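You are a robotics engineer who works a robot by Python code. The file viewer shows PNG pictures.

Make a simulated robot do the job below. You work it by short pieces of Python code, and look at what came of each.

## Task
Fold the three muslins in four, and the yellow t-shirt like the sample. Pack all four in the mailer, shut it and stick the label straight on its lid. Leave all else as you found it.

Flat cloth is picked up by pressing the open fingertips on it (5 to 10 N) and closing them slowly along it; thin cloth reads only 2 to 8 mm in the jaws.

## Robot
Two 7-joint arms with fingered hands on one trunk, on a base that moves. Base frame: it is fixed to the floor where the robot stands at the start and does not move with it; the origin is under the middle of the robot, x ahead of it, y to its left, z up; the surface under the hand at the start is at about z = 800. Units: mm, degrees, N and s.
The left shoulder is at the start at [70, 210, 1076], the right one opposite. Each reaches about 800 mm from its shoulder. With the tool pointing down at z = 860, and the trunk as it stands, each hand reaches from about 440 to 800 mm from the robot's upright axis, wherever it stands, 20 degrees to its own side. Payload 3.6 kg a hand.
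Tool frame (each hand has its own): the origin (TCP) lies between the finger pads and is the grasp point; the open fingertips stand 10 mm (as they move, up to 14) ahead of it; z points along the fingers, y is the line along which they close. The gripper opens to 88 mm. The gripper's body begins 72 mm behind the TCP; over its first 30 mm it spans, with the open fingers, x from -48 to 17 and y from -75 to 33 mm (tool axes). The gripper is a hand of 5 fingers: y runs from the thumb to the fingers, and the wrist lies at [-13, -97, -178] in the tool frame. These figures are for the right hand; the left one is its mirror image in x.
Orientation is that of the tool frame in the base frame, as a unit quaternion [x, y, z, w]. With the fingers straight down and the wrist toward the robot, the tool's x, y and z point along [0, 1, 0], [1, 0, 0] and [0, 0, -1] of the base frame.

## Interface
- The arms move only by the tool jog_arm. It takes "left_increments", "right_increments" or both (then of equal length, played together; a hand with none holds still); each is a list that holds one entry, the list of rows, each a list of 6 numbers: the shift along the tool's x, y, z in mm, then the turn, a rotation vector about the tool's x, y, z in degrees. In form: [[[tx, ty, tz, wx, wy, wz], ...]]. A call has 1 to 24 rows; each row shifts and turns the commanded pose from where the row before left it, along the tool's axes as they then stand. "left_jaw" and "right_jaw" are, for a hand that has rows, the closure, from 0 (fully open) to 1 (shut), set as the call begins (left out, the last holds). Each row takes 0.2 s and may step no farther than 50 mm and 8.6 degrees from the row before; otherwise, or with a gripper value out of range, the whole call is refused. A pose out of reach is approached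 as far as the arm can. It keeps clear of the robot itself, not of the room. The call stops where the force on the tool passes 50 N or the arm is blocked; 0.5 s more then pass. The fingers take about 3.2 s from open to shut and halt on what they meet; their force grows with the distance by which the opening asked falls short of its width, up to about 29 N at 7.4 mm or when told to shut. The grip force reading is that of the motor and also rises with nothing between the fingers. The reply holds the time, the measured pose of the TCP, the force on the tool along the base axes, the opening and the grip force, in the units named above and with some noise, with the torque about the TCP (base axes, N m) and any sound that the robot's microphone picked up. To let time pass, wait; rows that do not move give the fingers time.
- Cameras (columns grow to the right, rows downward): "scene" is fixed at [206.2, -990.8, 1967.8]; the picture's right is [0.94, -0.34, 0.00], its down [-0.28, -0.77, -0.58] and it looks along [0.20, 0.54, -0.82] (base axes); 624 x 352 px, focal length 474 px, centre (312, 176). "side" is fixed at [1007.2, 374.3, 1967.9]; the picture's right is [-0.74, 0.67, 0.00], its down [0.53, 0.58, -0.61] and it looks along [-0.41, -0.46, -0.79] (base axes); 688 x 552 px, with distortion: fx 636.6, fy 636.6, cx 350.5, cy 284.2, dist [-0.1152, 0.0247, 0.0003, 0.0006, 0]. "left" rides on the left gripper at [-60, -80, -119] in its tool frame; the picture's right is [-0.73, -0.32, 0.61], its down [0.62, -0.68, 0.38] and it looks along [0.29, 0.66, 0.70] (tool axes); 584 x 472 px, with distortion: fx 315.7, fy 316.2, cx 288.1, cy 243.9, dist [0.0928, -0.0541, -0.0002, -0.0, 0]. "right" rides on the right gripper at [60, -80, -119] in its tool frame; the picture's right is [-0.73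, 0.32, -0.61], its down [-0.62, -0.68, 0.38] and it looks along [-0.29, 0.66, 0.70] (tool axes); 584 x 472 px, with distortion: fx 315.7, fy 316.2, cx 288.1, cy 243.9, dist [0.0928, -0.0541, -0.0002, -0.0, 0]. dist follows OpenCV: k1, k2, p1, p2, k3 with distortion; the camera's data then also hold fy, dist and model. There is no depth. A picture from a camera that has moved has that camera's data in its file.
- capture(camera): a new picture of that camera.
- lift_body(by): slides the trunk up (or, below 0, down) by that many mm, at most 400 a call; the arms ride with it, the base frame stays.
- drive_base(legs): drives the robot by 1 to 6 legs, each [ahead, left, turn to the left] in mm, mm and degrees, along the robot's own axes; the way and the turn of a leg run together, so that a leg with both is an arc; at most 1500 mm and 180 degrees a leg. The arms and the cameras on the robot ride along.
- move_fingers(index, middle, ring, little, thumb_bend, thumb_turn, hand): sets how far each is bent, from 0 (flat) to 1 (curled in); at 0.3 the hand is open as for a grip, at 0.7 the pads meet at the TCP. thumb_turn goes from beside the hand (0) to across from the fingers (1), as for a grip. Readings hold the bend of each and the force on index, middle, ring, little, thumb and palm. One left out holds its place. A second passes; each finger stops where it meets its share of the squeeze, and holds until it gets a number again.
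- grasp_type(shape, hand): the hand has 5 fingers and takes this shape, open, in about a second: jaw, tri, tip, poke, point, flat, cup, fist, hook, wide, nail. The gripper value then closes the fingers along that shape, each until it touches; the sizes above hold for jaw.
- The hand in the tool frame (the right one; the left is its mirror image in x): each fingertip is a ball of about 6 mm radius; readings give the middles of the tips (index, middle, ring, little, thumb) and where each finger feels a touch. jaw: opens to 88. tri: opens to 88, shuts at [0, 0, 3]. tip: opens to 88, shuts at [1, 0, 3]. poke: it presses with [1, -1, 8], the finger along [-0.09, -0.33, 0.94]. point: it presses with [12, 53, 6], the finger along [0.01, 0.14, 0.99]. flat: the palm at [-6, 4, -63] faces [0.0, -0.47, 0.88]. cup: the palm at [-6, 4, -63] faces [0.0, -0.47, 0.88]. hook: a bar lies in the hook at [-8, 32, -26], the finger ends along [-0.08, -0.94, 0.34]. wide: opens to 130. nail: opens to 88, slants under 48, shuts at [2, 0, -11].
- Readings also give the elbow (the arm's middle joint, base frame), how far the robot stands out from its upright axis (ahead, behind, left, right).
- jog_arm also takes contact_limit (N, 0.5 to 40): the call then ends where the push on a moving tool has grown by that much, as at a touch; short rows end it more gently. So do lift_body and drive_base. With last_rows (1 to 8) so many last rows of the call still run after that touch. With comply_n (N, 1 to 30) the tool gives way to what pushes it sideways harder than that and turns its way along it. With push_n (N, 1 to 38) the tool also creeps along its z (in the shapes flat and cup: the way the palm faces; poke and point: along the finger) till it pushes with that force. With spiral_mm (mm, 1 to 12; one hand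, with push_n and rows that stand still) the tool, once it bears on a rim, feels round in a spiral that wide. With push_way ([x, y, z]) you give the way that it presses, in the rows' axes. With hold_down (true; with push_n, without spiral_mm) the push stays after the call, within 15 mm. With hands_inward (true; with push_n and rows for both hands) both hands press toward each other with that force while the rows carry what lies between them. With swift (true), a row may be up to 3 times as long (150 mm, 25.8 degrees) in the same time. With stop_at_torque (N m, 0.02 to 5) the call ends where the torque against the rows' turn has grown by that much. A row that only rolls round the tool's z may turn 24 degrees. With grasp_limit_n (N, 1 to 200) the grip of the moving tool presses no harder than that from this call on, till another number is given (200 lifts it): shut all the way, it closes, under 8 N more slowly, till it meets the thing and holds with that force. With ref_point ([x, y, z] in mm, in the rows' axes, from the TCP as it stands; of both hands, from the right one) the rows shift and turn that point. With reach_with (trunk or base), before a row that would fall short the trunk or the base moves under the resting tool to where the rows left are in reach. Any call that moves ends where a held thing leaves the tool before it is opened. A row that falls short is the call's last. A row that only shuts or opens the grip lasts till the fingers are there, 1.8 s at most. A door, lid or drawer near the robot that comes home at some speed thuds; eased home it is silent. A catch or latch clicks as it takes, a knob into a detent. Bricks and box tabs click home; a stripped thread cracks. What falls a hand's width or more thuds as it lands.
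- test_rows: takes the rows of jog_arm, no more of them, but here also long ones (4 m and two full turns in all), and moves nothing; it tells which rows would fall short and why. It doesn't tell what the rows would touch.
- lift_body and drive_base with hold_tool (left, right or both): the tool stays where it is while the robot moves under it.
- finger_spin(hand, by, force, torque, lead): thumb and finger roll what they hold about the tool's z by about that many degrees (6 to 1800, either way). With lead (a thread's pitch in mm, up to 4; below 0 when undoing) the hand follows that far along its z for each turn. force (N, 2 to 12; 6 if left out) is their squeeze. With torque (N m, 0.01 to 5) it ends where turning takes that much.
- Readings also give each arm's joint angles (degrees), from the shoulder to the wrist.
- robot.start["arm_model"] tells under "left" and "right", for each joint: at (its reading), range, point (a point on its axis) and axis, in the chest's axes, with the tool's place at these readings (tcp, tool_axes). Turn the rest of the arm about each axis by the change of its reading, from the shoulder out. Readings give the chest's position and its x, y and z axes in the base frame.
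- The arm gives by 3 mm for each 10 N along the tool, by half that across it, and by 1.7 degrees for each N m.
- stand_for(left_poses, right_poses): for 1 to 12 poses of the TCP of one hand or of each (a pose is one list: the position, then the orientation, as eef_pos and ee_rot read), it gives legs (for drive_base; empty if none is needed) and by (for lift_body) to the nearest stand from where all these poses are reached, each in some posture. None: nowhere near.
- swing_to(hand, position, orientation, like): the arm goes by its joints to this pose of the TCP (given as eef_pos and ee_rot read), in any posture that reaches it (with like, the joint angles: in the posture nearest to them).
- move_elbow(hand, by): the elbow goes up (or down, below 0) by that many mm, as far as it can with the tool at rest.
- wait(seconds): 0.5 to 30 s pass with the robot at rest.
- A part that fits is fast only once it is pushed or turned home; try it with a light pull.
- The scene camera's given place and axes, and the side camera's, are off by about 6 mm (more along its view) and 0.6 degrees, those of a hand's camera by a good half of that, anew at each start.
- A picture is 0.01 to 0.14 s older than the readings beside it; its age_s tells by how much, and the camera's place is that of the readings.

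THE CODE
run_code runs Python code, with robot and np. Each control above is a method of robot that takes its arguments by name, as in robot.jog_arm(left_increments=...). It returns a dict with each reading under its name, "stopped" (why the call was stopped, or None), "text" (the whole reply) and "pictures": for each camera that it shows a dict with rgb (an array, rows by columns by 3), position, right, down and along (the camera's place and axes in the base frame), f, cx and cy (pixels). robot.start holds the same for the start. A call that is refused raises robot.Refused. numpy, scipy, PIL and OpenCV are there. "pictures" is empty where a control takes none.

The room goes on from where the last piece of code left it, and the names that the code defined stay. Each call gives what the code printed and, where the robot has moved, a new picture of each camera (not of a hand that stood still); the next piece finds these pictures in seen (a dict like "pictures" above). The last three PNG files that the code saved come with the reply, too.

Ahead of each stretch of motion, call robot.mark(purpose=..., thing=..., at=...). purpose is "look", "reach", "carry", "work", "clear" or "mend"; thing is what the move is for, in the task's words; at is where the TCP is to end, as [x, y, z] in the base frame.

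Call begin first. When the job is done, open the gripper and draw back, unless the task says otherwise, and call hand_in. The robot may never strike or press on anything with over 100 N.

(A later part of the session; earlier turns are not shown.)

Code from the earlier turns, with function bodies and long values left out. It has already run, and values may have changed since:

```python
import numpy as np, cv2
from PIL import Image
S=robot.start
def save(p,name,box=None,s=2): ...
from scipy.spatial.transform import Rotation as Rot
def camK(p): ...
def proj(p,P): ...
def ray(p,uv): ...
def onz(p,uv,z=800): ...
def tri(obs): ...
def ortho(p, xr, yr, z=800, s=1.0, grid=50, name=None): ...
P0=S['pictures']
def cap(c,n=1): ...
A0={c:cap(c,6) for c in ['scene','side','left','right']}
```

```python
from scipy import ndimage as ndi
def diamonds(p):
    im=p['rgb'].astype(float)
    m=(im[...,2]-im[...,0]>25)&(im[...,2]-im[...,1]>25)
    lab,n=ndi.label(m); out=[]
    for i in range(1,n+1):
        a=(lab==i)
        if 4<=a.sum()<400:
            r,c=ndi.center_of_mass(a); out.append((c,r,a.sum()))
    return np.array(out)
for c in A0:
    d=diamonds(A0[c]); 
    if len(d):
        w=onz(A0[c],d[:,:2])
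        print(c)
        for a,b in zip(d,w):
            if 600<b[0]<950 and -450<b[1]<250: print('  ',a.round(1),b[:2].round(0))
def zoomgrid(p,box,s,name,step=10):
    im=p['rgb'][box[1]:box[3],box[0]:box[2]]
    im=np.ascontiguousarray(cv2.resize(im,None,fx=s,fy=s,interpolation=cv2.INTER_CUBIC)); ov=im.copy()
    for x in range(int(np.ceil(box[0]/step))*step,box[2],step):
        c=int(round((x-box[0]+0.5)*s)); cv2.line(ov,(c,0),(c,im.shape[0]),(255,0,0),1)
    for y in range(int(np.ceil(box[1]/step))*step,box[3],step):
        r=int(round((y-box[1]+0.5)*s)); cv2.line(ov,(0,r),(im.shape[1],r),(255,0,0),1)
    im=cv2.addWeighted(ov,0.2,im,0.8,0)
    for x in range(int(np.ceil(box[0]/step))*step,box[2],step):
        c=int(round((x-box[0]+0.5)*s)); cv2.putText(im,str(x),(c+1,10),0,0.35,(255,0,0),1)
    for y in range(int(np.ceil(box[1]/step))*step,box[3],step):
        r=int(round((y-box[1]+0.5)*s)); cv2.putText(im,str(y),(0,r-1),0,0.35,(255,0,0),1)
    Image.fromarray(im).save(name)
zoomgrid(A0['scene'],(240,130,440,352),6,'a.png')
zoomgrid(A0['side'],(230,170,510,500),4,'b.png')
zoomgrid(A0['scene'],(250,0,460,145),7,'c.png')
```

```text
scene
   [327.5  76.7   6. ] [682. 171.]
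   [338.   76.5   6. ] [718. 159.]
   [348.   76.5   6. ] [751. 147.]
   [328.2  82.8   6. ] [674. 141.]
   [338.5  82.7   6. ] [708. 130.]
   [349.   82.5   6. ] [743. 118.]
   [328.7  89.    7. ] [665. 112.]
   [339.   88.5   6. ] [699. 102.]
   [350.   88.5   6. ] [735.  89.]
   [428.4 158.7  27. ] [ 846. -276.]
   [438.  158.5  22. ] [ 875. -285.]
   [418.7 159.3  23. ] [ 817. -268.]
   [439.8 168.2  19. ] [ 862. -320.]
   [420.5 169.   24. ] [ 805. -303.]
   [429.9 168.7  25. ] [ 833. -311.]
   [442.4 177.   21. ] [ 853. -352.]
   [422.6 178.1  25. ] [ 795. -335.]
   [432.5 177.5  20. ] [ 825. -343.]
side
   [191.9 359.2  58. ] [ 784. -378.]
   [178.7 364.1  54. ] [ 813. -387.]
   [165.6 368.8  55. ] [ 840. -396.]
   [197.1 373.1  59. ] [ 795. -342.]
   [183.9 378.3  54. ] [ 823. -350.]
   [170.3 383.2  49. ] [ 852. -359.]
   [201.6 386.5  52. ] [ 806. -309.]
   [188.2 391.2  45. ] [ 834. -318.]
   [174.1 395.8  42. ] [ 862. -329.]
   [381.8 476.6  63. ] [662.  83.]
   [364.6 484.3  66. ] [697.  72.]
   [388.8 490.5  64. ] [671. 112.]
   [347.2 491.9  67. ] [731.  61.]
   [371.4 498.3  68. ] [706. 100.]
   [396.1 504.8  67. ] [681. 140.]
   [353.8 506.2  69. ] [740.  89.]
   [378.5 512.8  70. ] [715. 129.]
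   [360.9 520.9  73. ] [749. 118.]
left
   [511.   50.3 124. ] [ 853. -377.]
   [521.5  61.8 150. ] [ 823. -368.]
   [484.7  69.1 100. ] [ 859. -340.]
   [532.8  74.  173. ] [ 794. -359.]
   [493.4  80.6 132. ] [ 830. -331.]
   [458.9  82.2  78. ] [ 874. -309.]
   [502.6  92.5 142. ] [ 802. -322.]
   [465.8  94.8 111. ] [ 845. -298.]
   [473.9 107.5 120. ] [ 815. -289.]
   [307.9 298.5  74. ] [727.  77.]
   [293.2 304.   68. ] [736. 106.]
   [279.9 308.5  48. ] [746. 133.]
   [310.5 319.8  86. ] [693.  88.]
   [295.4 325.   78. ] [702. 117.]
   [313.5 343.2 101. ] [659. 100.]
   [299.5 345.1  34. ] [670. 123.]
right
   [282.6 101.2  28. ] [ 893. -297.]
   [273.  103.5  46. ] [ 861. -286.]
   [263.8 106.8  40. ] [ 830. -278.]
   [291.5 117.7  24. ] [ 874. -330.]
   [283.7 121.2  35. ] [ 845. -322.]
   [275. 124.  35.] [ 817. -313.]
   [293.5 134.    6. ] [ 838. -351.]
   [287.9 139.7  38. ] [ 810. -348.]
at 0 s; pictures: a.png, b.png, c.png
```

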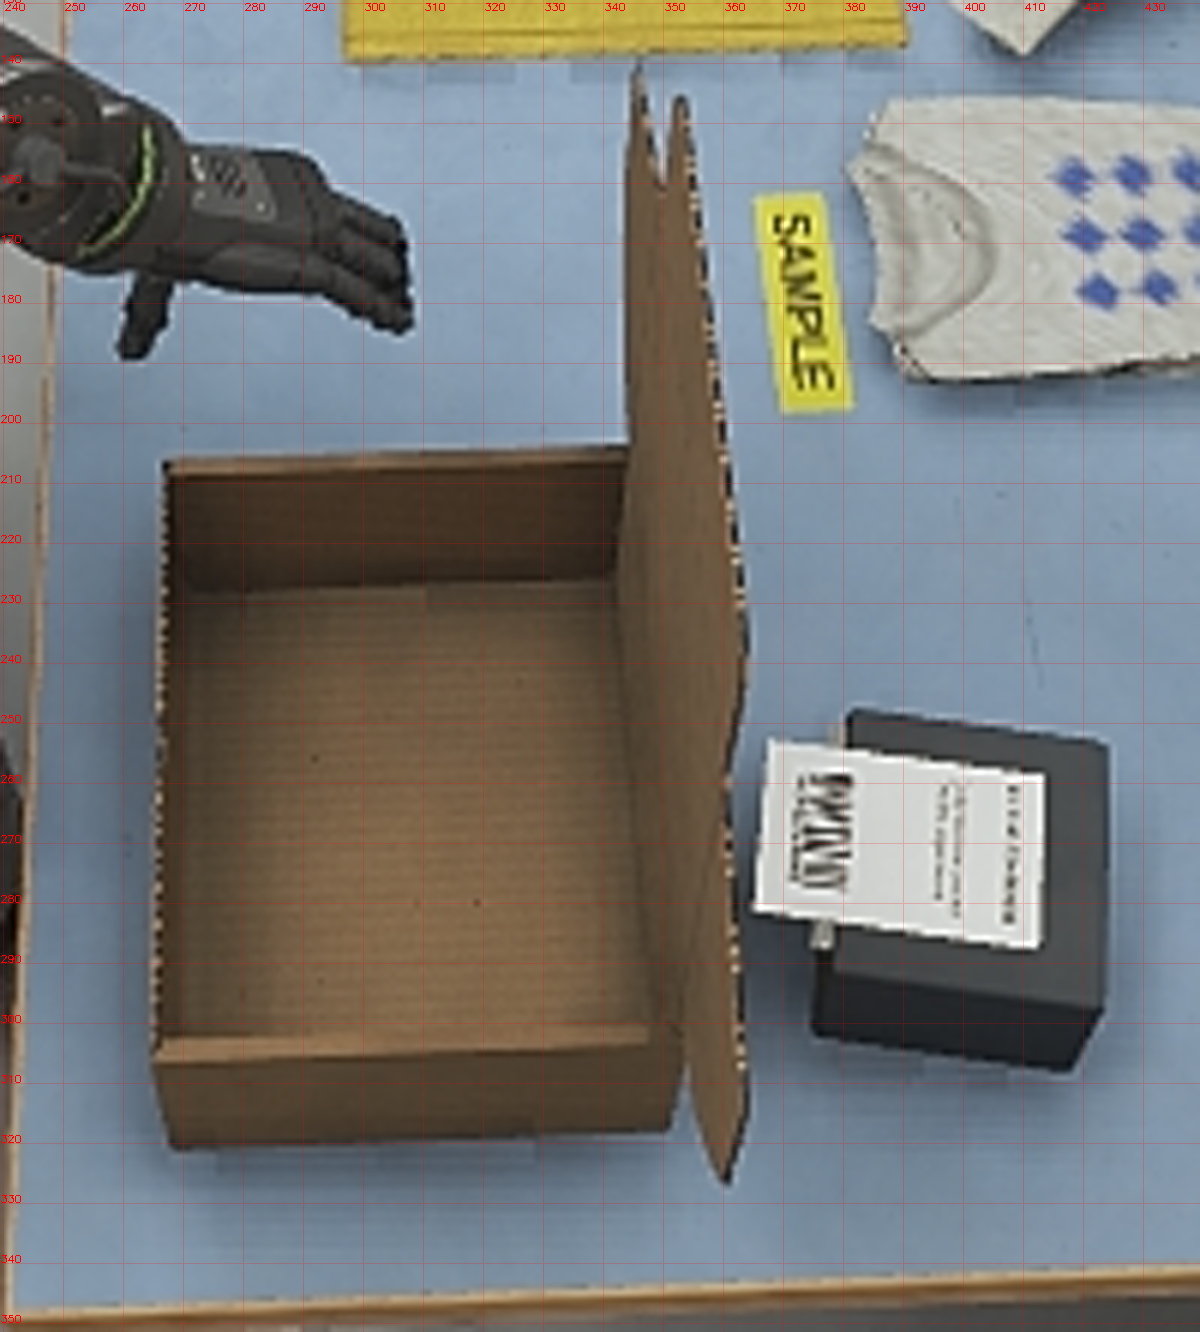

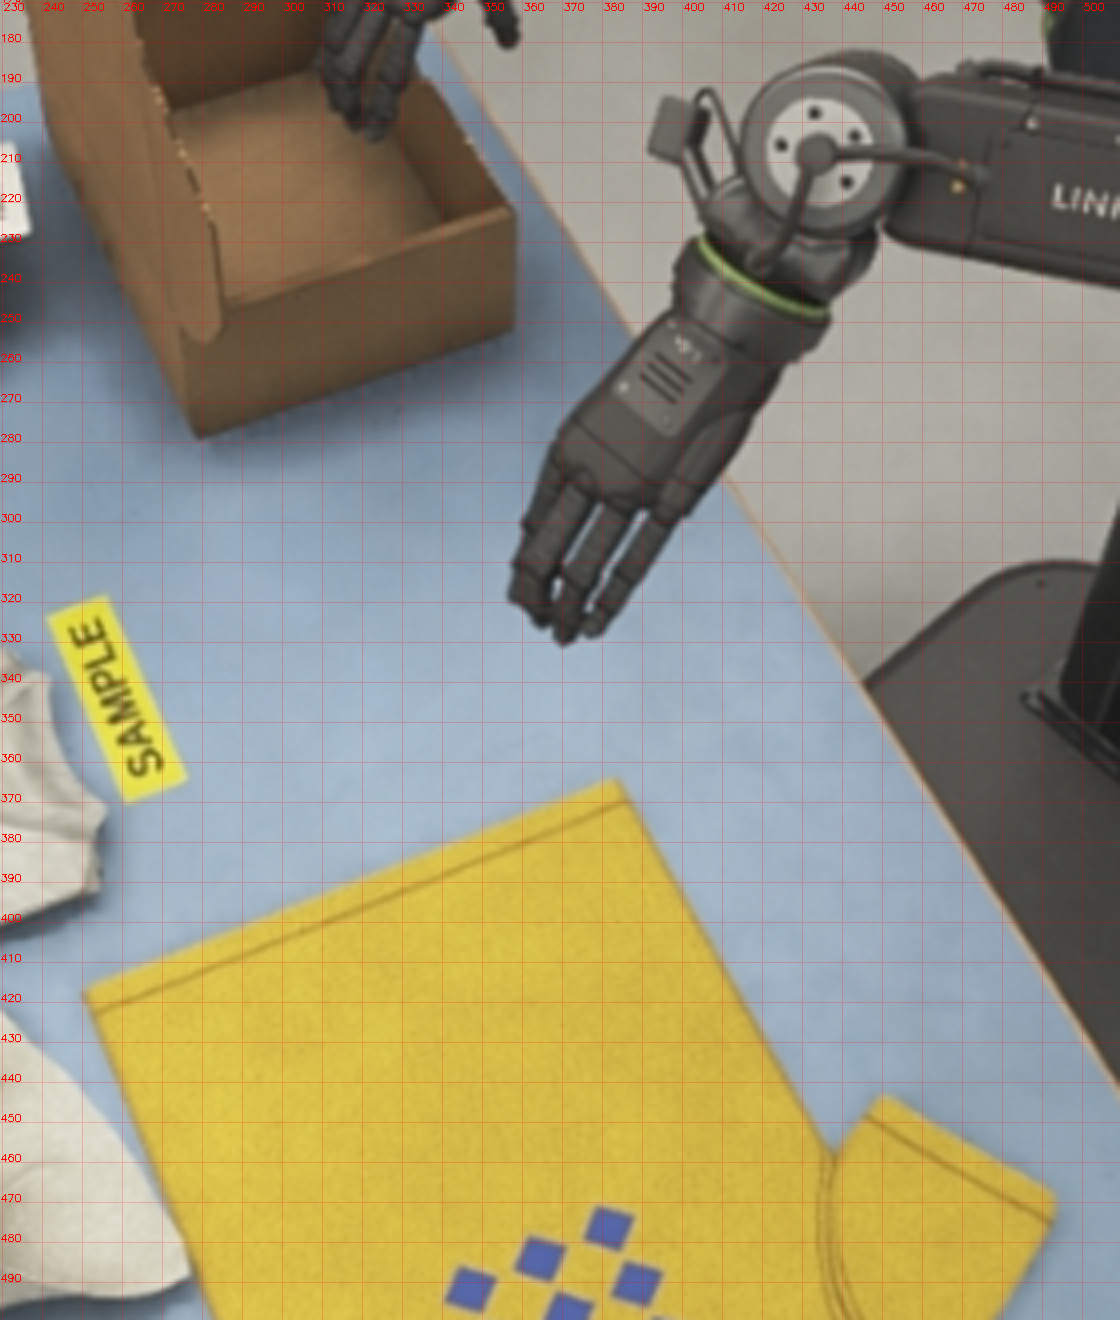

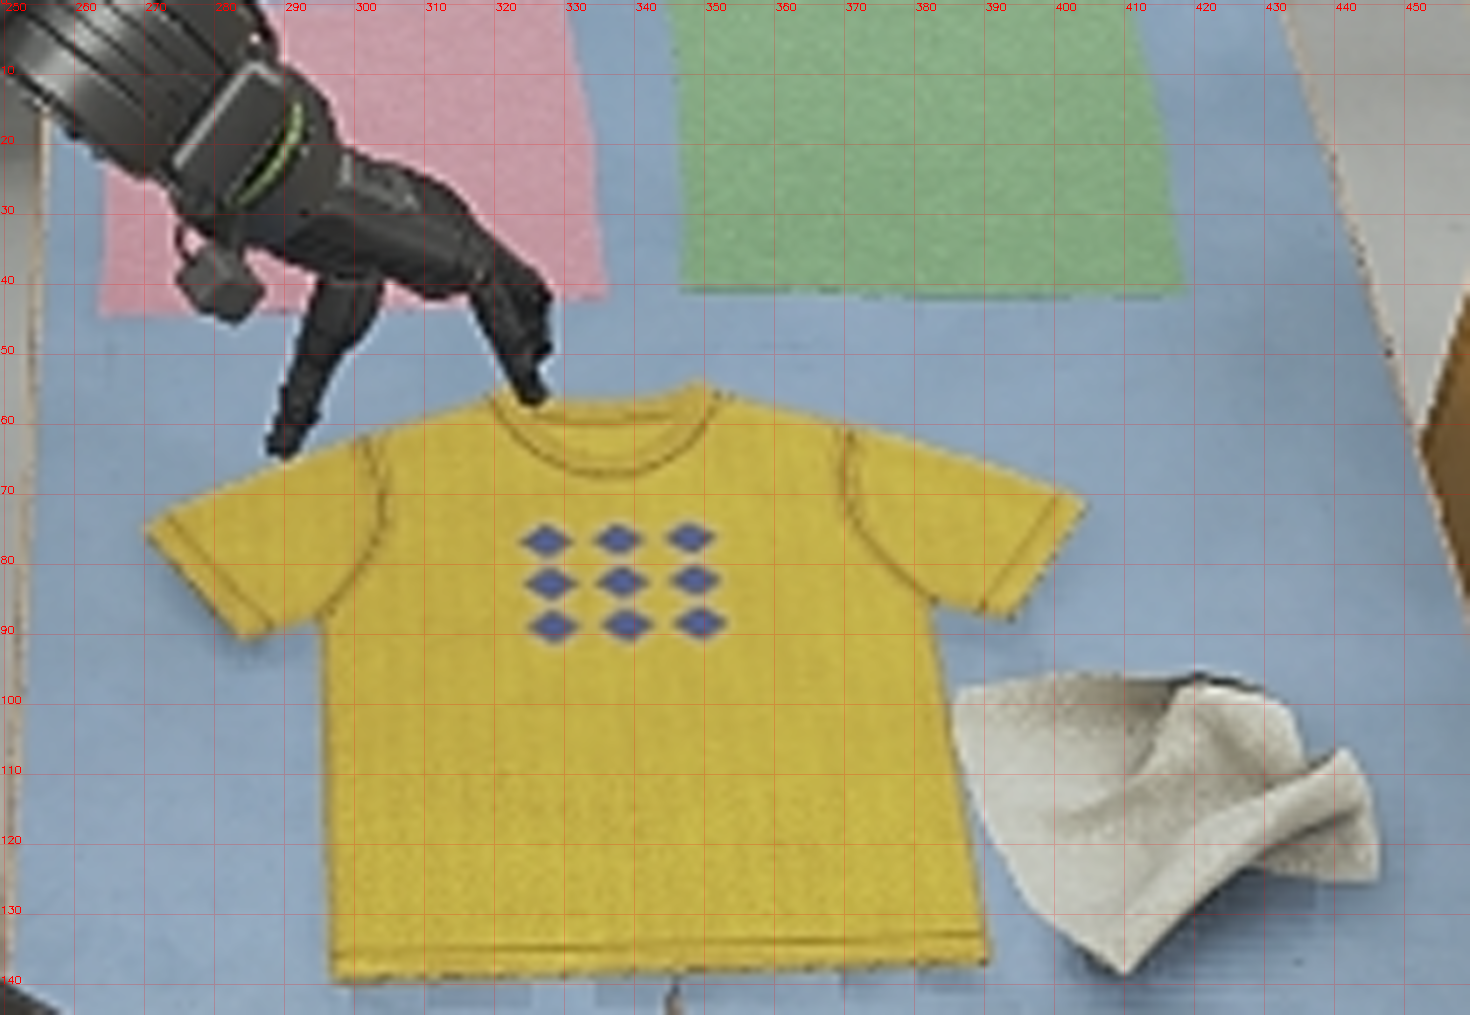

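```python
from scipy.optimize import least_squares
CORR={c:np.zeros(6) for c in ['scene','side','left','right']}   # in camera axes: shift mm, rot deg
def corr(p,c,x=None):
    x=CORR[c] if x is None else x
    if 'raw' in p: p=p['raw']
    R=np.array([p['right'],p['down'],p['along']],float)
    U,_,Vt=np.linalg.svd(R);R=U@Vt
    q=dict(p); q['raw']=p
    q['position']=np.array(p['position'])+x[:3]@R
    R2=Rot.from_rotvec(np.radians(x[3:])).as_matrix()@R
    q['right'],q['down'],q['along']=R2
    return q
def tipw(r,h,i): return np.array(r[h+'_eef_pos'])+Rot.from_quat(r[h+'_ee_rot']).apply(r[h+'_fingertips'][i])
OBS=[] # (list of (cam, pic, uv)), known xyz or None, plane z offset or None
def add(known=None,dz=None,sig=0.6,**kw): OBS.append(([(c,A0[c],uv) for c,uv in kw.items()],known,dz,sig))
add(dz=3,scene=(328.7,89),side=(381.8,476.6),left=(313.5,343.2))
add(dz=3,scene=(339,88.5),side=(364.6,484.3),left=(310.5,319.8))
add(dz=3,scene=(349.5,88.5),side=(347.2,491.9),left=(307.9,298.5))
add(dz=3,scene=(338.5,82.7),side=(371.4,498.3),left=(295.4,325))
add(dz=3,scene=(349,82.5),side=(353.8,506.2),left=(293.2,304))
add(dz=3,scene=(327.5,76.7),side=(396.1,504.8))
add(dz=3,scene=(348,76.5),side=(360.9,520.9))
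add(dz=3,scene=(296.8,139.3),side=(383.7,363.7),left=(519,411))
add(dz=3,scene=(390.7,137),side=(250.2,417),left=(421,184),right=(196,65.2))
add(dz=0,scene=(365.2,162.5),side=(276.3,364.3),left=(526.3,201.8),right=(191.8,128))
add(dz=0,scene=(376.3,161.7),side=(261.2,370),left=(512.1,180.4),right=(207.6,123.5))
add(dz=0,scene=(369.8,198.5),side=(256.2,318.3),right=(247.6,201.4))
add(dz=0,scene=(381.8,197.6),side=(241.1,323.5),right=(260.5,192.6))
add(scene=(438,158.5),side=(174.1,395.8),left=(458.9,82.2),right=(282.6,101.2))
add(scene=(428.4,158.7),side=(188.2,391.2),left=(465.8,94.8),right=(273,103.5))
add(scene=(418.7,159.3),side=(201.6,386.5),left=(473.9,107.5),right=(263.8,106.8))
add(scene=(429.9,168.7),side=(183.9,378.3),left=(493.4,80.6),right=(283.7,121.2))
add(scene=(422.6,178.1),side=(191.9,359.2),left=(532.8,74),right=(287.9,139.7))
add(scene=(367.7,252.7),side=(237.4,227.6)); add(scene=(413.5,258.5),side=(188.4,236.8))
add(scene=(412.7,287.7),side=(185.6,212.9)); add(scene=(365,281.3),side=(233.3,205.4))
add(scene=(266.8,206.3),side=(357.7,222),right=(127,395.5),sig=1)
add(dz=0,side=(357.5,251.7),right=(92.3,404.7),sig=1)
add(known=tipw(S,'right',4),scene=(261.8,187),side=(356.3,178.5),sig=1)
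add(known=tipw(S,'left',4),scene=(289.8,62.5),sig=1)
add(known=tipw(S,'left',1),side=(370.5,327.5),sig=1)
add(known=tipw(S,'left',0),scene=(325.3,55),sig=1)
def bundle(zprior=(800,6)):
    cams=list(CORR); X0=[]
    for o,k,dz,sg in OBS:
        X0.append(k if k is not None else tri([(corr(p,c),uv) for c,p,uv in o])[0])
    x0=np.r_[np.concatenate([CORR[c] for c in cams]),zprior[0],np.ravel(X0)]
    def f(x):
        r=[];cc={c:x[6*i:6*i+6] for i,c in enumerate(cams)};cache={}
        for c in cams:
            s=1 if c in('scene','side') else .55
            r+=list(cc[c][:3]/(np.array([4,4,8])*s))+list(cc[c][3:]/(0.45*s))
        zt=x[24];r.append((zt-zprior[0])/zprior[1]);X=x[25:].reshape(-1,3)
        for (o,k,dz,sg),P in zip(OBS,X):
            for c,p,uv in o:
                if id(p) not in cache: cache[id(p)]=corr(p,c,cc[c])
                r+=list((proj(cache[id(p)],P)-uv)/sg)
            if k is not None: r+=list((P-k)/1.0)
            if dz is not None: r.append((P[2]-zt-dz)/1.0)
        return np.array(r)
    s=least_squares(f,x0,loss='soft_l1',f_scale=2)
    for i,c in enumerate(cams): CORR[c]=s.x[6*i:6*i+6]
    print('rms',np.sqrt(np.mean(s.fun**2)),'ztable',s.x[24]);print({c:CORR[c].round(2) for c in cams})
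    return s.x[25:].reshape(-1,3)
X=bundle(); print(X.round(1))
```

```text
rms 0.4267583916074502 ztable 802.5632430276037
{'scene': array([-0.06, -1.64,  9.37,  0.23, -0.1 , -0.03]), 'side': array([-0.07, -2.  ,  1.68,  0.42, -0.44,  0.28]), 'left': array([-0.49, -2.35,  1.15, -0.19,  0.14,  0.04]), 'right': array([ 1.57,  0.37,  2.69,  0.06, -0.14, -0.22])}
[[ 660.9   96.7  805.6]
 [ 695.1   85.9  805.7]
 [ 729.    74.8  805.5]
 [ 704.   114.   805.6]
 [ 738.2  103.1  805.5]
 [ 678.8  153.7  805.7]
 [ 746.9  131.7  805.5]
 [ 486.4  -77.   805.8]
 [ 768.9 -167.2  804.9]
 [ 654.9 -229.7  802.4]
 [ 687.4 -239.4  802.5]
 [ 615.7 -353.3  802.7]
 [ 649.1 -362.7  802.9]
 [ 861.1 -301.3  819.3]
 [ 833.5 -291.4  818.2]
 [ 806.3 -283.   816.6]
 [ 822.7 -324.9  814.9]
 [ 784.8 -349.8  818. ]
 [ 518.6 -539.5  877.1]
 [ 619.7 -592.7  876.9]
 [ 582.9 -660.8  878. ]
 [ 482.5 -606.3  875.5]
 [ 317.9 -343.   908.6]
 [ 317.2 -343.   802.7]
 [ 310.4 -357.6 1024.6]
 [ 485.6  -46.2 1097.4]
 [ 585.7  -35.5 1094.9]
 [ 584.6  -50.4 1096.3]]
at 0 s; pictures: none, as the robot has not moved
```

```python
ZT=802
def C(c,p=None): return corr(seen[c] if p is None else p,c)
B0={c:corr(A0[c],c) for c in A0}
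e=onz(B0['scene'],[(255.5,20),(250.8,130),(240.8,349.5)],ZT); print(e)
e2=onz(B0['side'],[(340,178),(445,340),(509,441)],ZT); print(e2)
allp=np.r_[e,e2][:,:2]; d=np.linalg.svd(allp-allp.mean(0))[2][0]; d*=np.sign(d[1]); TH=np.degrees(np.arctan2(d[1],d[0]))-90; print(TH)
RT=Rot.from_euler('z',TH,degrees=True)
def W(p): return RT.apply(np.asarray(p,float))      # table frame -> base
def T(p): return RT.inv().apply(np.asarray(p,float)) # base -> table frame
print(T(np.r_[e,e2]).round(1))
def orthoT(p,ur,vr,z=None,s=1.0,grid=50,name=None):
    q=dict(p)
    for k in ['position','right','down','along']: q[k]=T(p[k])
    return ortho(q,ur,vr,ZT if z is None else z,s,grid,name)
orthoT(B0['scene'],(280,1120),(-650,900),s=1.0,name='a.png')
orthoT(B0['side'],(280,1120),(-650,900),s=1.0,name='b.png')
print(T(X).round(1))
```

```text
[[ 530.01947007  546.33276799  802.        ]
 [ 362.02727914   13.35712494  802.        ]
 [ 155.21546421 -637.87319639  802.        ]]
[[ 176.05256116 -565.01061103  802.        ]
 [ 344.9481714   -32.70933256  802.        ]
 [ 424.66521687  213.37444694  802.        ]]
-17.61688411101349
[[ 339.8  681.1  802. ]
 [ 341.   122.3  802. ]
 [ 341.  -561.   802. ]
 [ 338.8 -485.2  802. ]
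 [ 338.7   73.2  802. ]
 [ 340.2  331.9  802. ]]
[[ 600.6  292.2  805.6]
 [ 636.5  292.2  805.7]
 [ 672.2  291.9  805.5]
 [ 636.5  321.7  805.6]
 [ 672.4  321.7  805.5]
 [ 600.5  351.9  805.7]
 [ 672.   351.6  805.5]
 [ 486.8   73.8  805.8]
 [ 783.5   73.3  804.9]
 [ 693.7  -20.7  802.4]
 [ 727.7  -20.2  802.5]
 [ 693.8 -150.4  802.7]
 [ 728.5 -149.3  802.9]
 [ 911.9  -26.6  819.3]
 [ 882.6  -25.5  818.2]
 [ 854.1  -25.8  816.6]
 [ 882.5  -60.6  814.9]
 [ 853.8  -95.9  818. ]
 [ 657.6 -357.2  877.1]
 [ 770.  -377.3  876.9]
 [ 755.6 -453.4  878. ]
 [ 643.4 -431.8  875.5]
 [ 406.8 -230.7  908.6]
 [ 406.2 -230.9  802.7]
 [ 404.1 -246.9 1024.6]
 [ 476.8  103.  1097.4]
 [ 569.   143.4 1094.9]
 [ 572.4  128.9 1096.3]]
at 0 s; pictures: a.png, b.png
```

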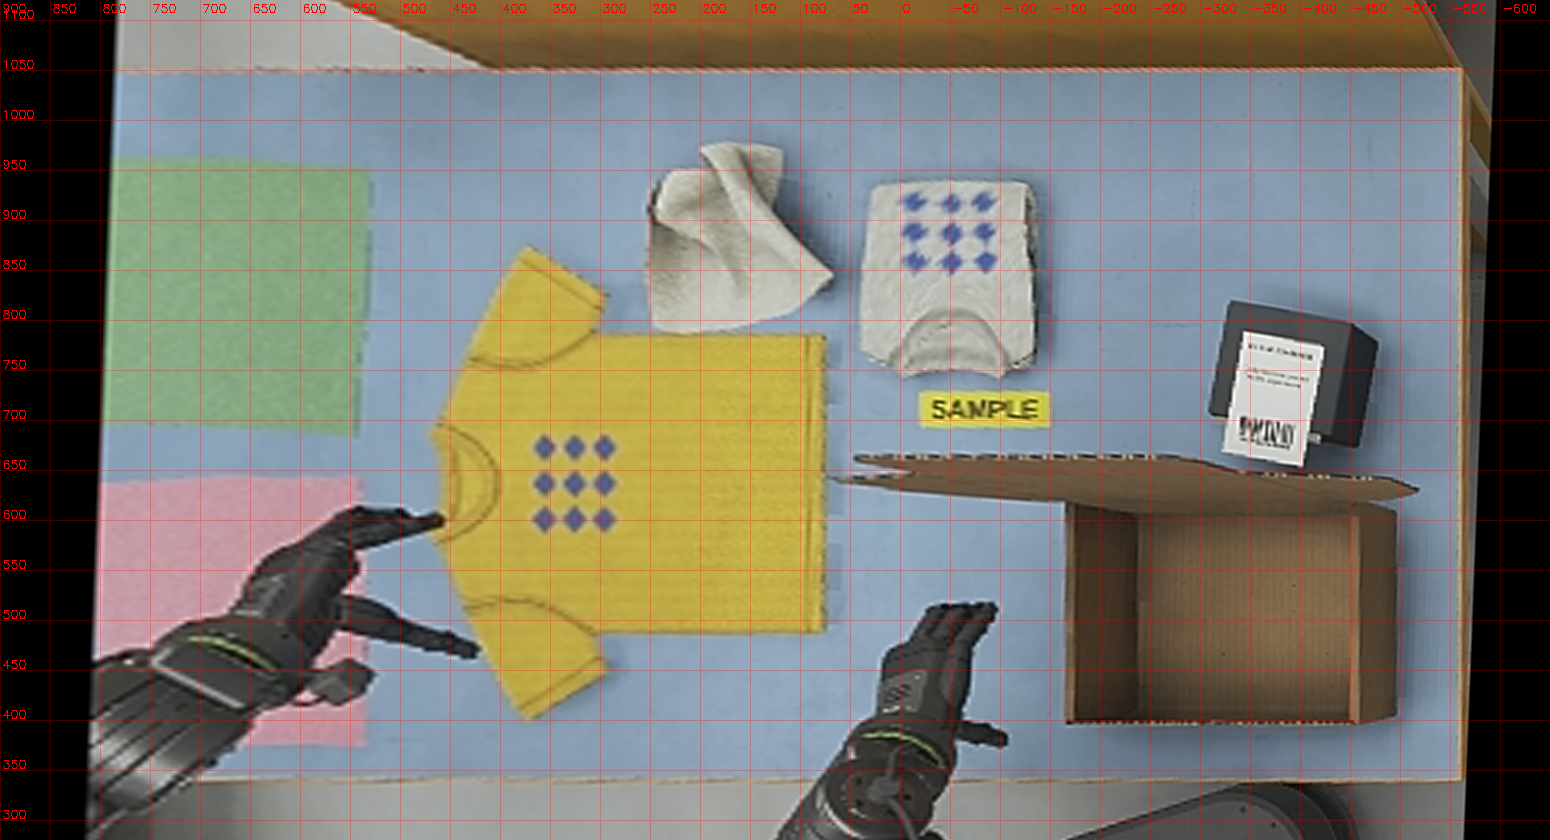

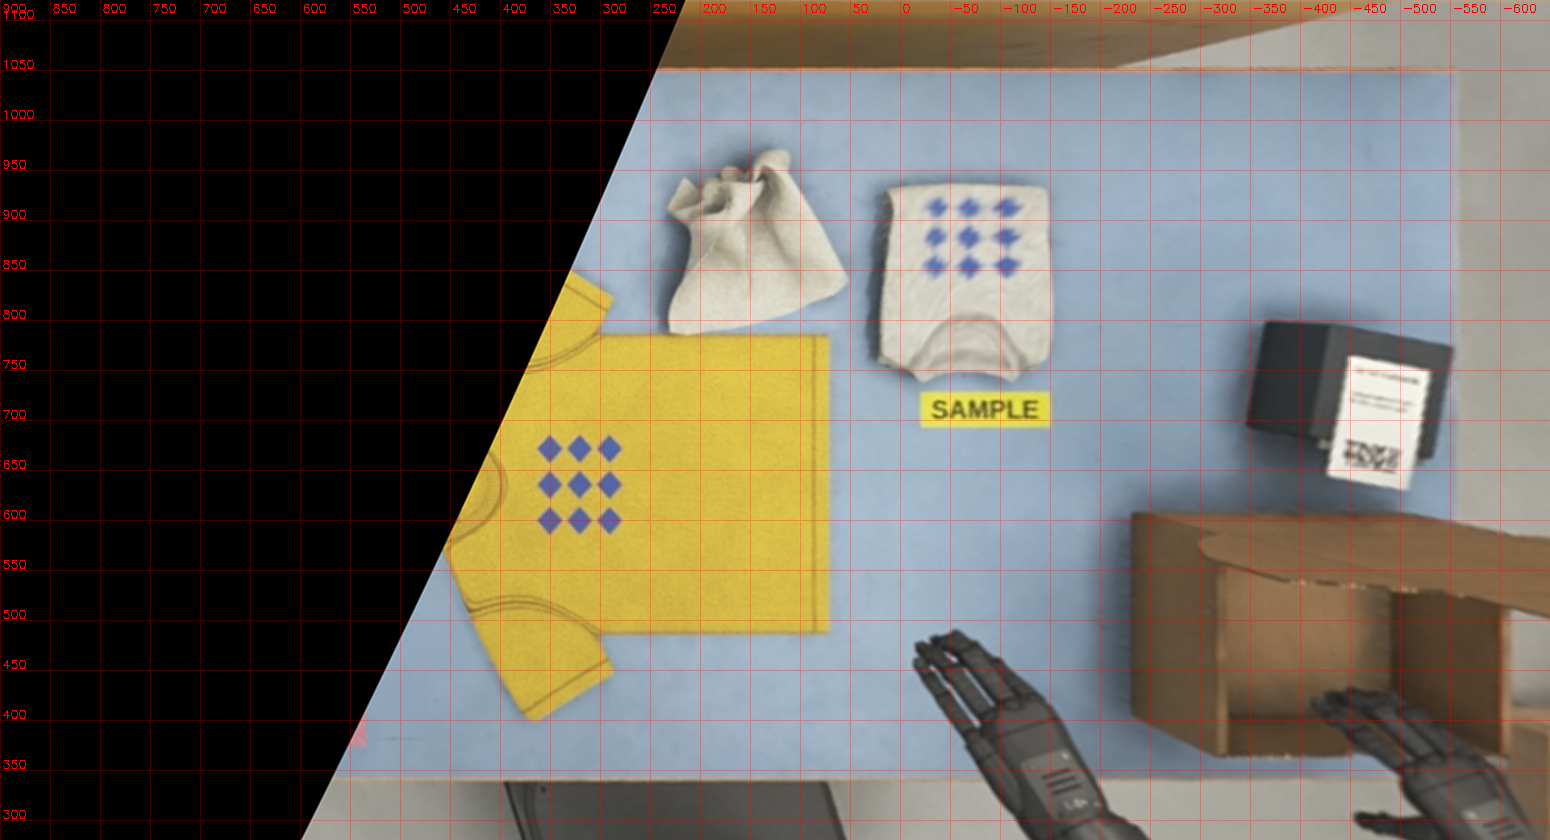

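```python
zoomgrid(A0['scene'],(0,0,270,352),4,'a.png',20)
zoomgrid(A0['side'],(420,0,688,500),3,'b.png',20)
zoomgrid(A0['scene'],(400,200,624,352),5,'c.png',20)
```

```text
at 0 s; pictures: a.png, b.png, c.png
```

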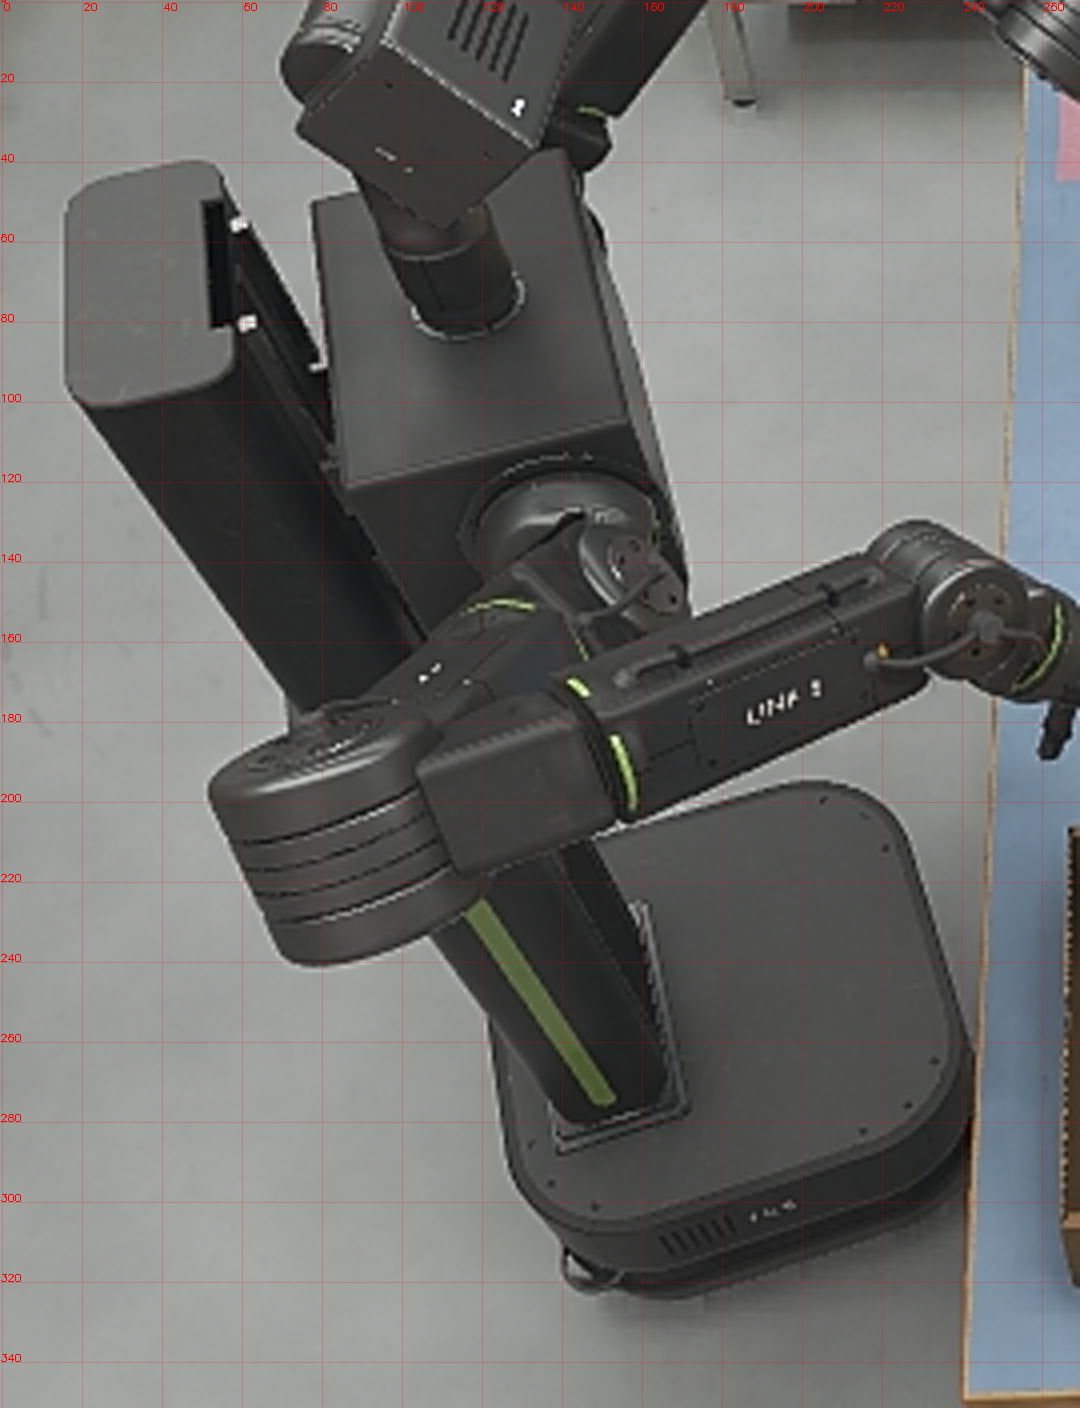

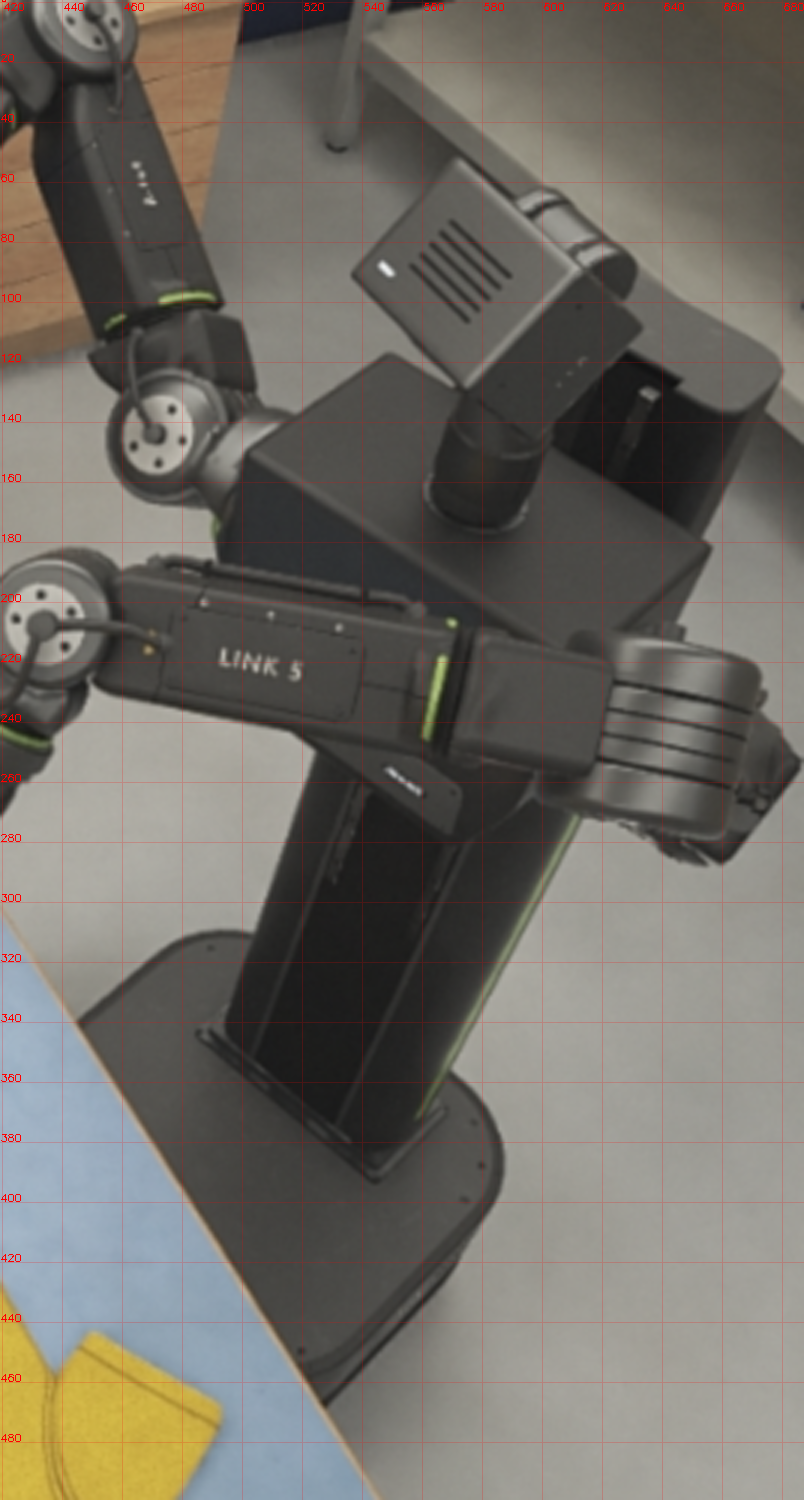

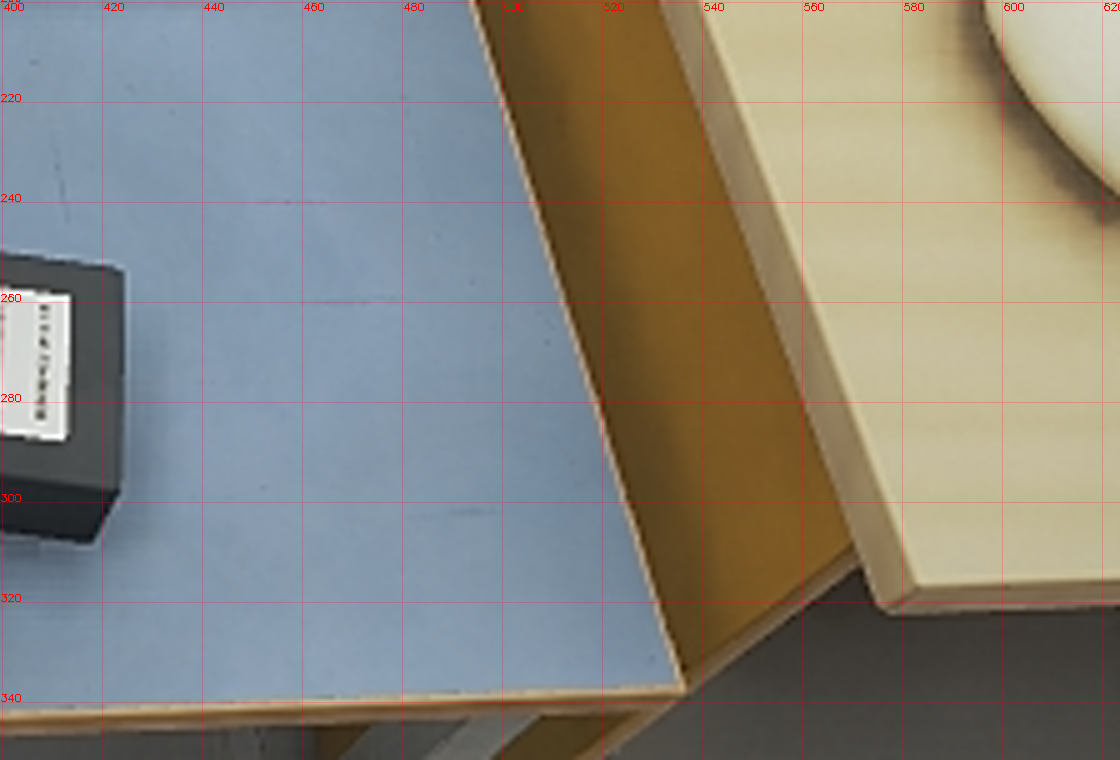

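```python
sc,sd,lf,rt=B0['scene'],B0['side'],B0['left'],B0['right']
print('column foot front right',tri([(sc,(172,277)),(sd,(485,343))]))
print('column foot front left',tri([(sc,(160,225)),(sd,(544,392))]))
print('chest top front right',tri([(sc,(155,105)),(sd,(502,150))]))
print('chest top back right',tri([(sc,(86,121)),(sd,(549,117))]))
print('base top pts',onz(sc,[(240,255),(225,205),(200,195),(220,285),(150,307),(126,285)],260).round())
print('floor leg', T(onz(sc,[(185,25),(197,7)],0)).round(), 'other leg',T(onz(sd,[(532,49)],0)).round())
print('drawers foot', T(onz(sd,[(297,156),(485,115)],0)).round())
print('box back-left top',T(tri([(sc,(344,203.7)),(rt,(293,243.5))])[0]))
print('box back-left bottom',T(onz(sd,[(279.5,279)],ZT)))
print('box front-right top',T(tri([(sc,(265,306.5)),(sd,(313.5,152.5))])[0]))
print('box right bottom',T(onz(sc,[(268,321),(351,317.7)],ZT)))
print('box right top',T(onz(sc,[(265,306.5),(353.5,303.5),(265.5,303.5),(347.5,300.5)],908.6)))
print('box left top',T(onz(sc,[(266.8,206.3),(344,203.7),(267,209),(344,206.5)],908.6)))
print('left dust flap tip',tri([(sc,(345.8,140.5)),(rt,(361,64.5))]),T(tri([(sc,(345.8,140.5)),(rt,(361,64.5))])[0]))
orthoT(sc,(-700,500),(-700,1600),z=0,s=0.6,grid=100,name='a.png')
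orthoT(sd,(-900,500),(-1500,900),z=0,s=0.6,grid=100,name='b.png')
```

```text
column foot front right (array([ -47.06762884, -126.94137107,  261.67919263]), [0.7, 0.7])
column foot front left (array([-49.67588697, 111.84790639, 262.35800904]), [2.4, 2.4])
chest top front right (array([ 127.27882791, -135.85233588, 1147.7724996 ]), [1.4, 1.4])
chest top back right (array([ -27.81791477, -135.66029494, 1151.05099431]), [1.0, 1.0])
base top pts [[ 221. -126.  260.]
 [ 221.  118.  260.]
 [ 132.  203.  260.]
 [ 118. -220.  260.]
 [-144. -216.  260.]
 [-216. -100.  260.]]
floor leg [[-225. 1724.    0.]
 [-166. 1912.    0.]] other leg [[-1441. -1812.     0.]]
drawers foot [[  111. -1490.     0.]
 [ -860. -1399.     0.]]
box back-left top [ 606.78067643 -230.03896619  908.61241808]
box back-left bottom [[ 606.12117033 -231.96989693  802.        ]]
box front-right top [ 406.0648483  -496.01519892  905.8871959 ]
box right bottom [[ 404.59952568 -495.33944293  802.        ]
 [ 609.19163569 -495.09735874  802.        ]]
box right top [[ 405.78752964 -496.84605961  908.6       ]
 [ 607.35813352 -497.66647095  908.6       ]
 [ 406.80371402 -489.87896641  908.6       ]
 [ 594.26058488 -490.09746512  908.6       ]]
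box left top [[ 405.77678328 -230.68882882  908.6       ]
 [ 606.49535111 -230.5108881   908.6       ]
 [ 406.41864452 -238.86967269  908.6       ]
 [ 605.8320631  -239.00653298  908.6       ]]
left dust flap tip (array([ 535.56235697, -324.1919212 , 1064.90972905]), [0.4, 0.4]) [ 608.56223172 -146.89945573 1064.90972905]
at 0 s; pictures: a.png, b.png
```

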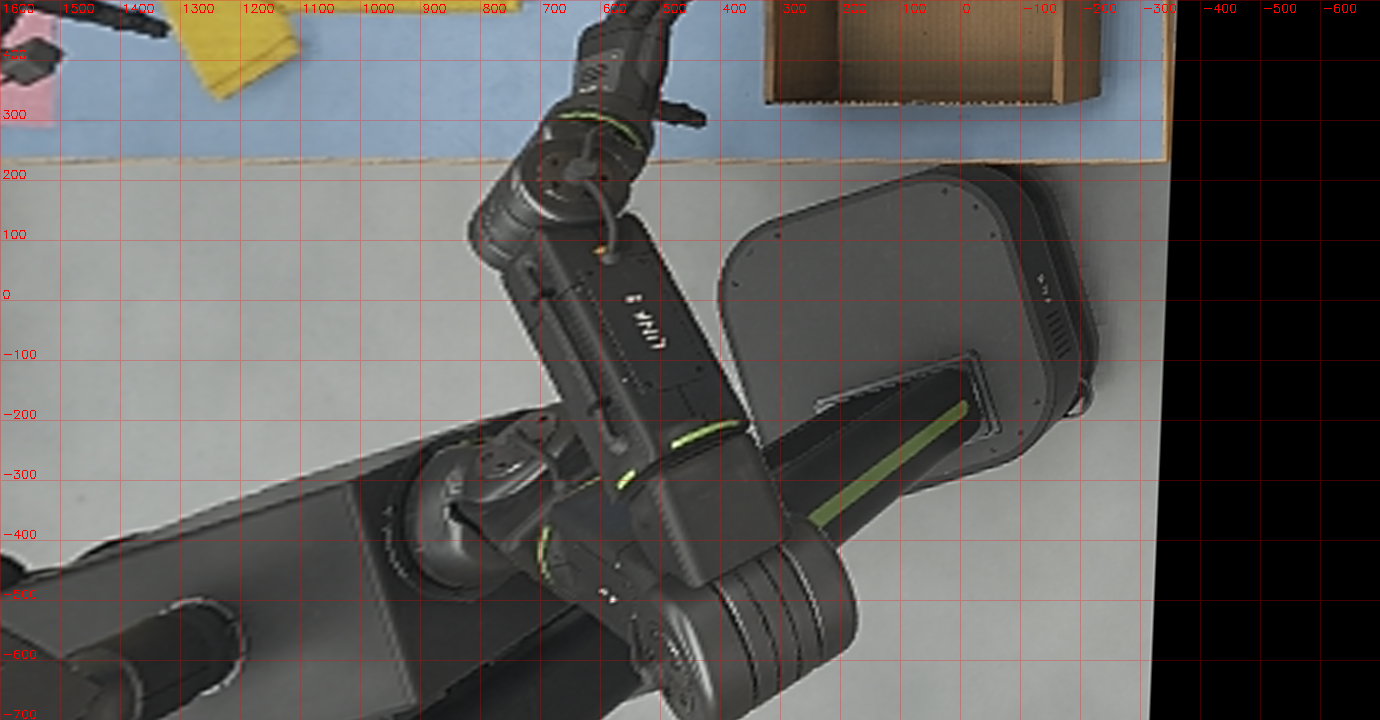

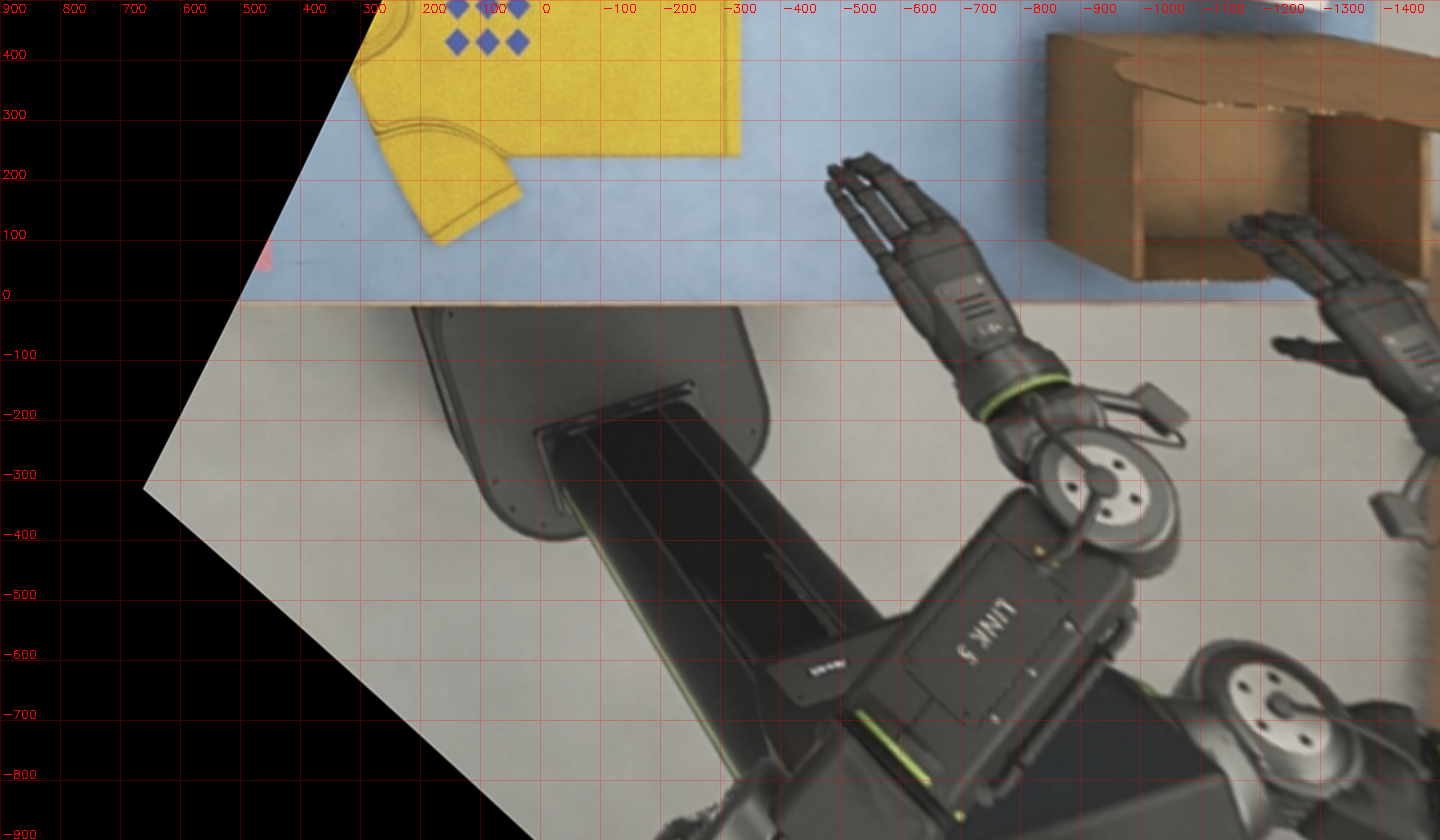

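```python
zoomgrid(A0['scene'],(440,325,560,352),12,'a.png',10)
for px in [(497,343),(507,343),(486,351),(497,351),(470,344),(475,344)]:
    Cc,v=ray(sc,[px]);Cc=T(Cc);v=T(v[0])
    print(px,[ (Cc+v*(vv-Cc[1])/v[1]).round().tolist() for vv in (-540,-520,-500,-470,-440)])
# lower front of chest
Cc,v=ray(sd,[(570,277)]);v=v[0]
print([(Cc+v*(xx-Cc[0])/v[0]).round() for xx in (100,130,160)])
zoomgrid(A0['left'],(60,120,300,472),4,'b.png',20)
orthoT(lf,(280,1200),(0,1200),s=1.0,name='c.png')
```

```text
(497, 343) [[998.0, -540.0, 689.0], [1028.0, -520.0, 613.0], [1058.0, -500.0, 538.0], [1102.0, -470.0, 424.0], [1147.0, -440.0, 310.0]]
(507, 343) [[1026.0, -540.0, 685.0], [1057.0, -520.0, 609.0], [1089.0, -500.0, 533.0], [1136.0, -470.0, 419.0], [1184.0, -440.0, 305.0]]
(486, 351) [[992.0, -540.0, 613.0], [1022.0, -520.0, 532.0], [1051.0, -500.0, 452.0], [1095.0, -470.0, 331.0], [1140.0, -440.0, 210.0]]
(497, 351) [[1024.0, -540.0, 608.0], [1056.0, -520.0, 527.0], [1087.0, -500.0, 446.0], [1134.0, -470.0, 325.0], [1182.0, -440.0, 204.0]]
(470, 344) [[926.0, -540.0, 690.0], [952.0, -520.0, 614.0], [977.0, -500.0, 538.0], [1016.0, -470.0, 425.0], [1054.0, -440.0, 311.0]]
(475, 344) [[940.0, -540.0, 688.0], [966.0, -520.0, 612.0], [993.0, -500.0, 536.0], [1032.0, -470.0, 422.0], [1072.0, -440.0, 308.0]]
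[array([100.,  83., 925.]), array([130.,  92., 960.]), array([160., 102., 994.])]
at 0 s; pictures: a.png, b.png, c.png
```

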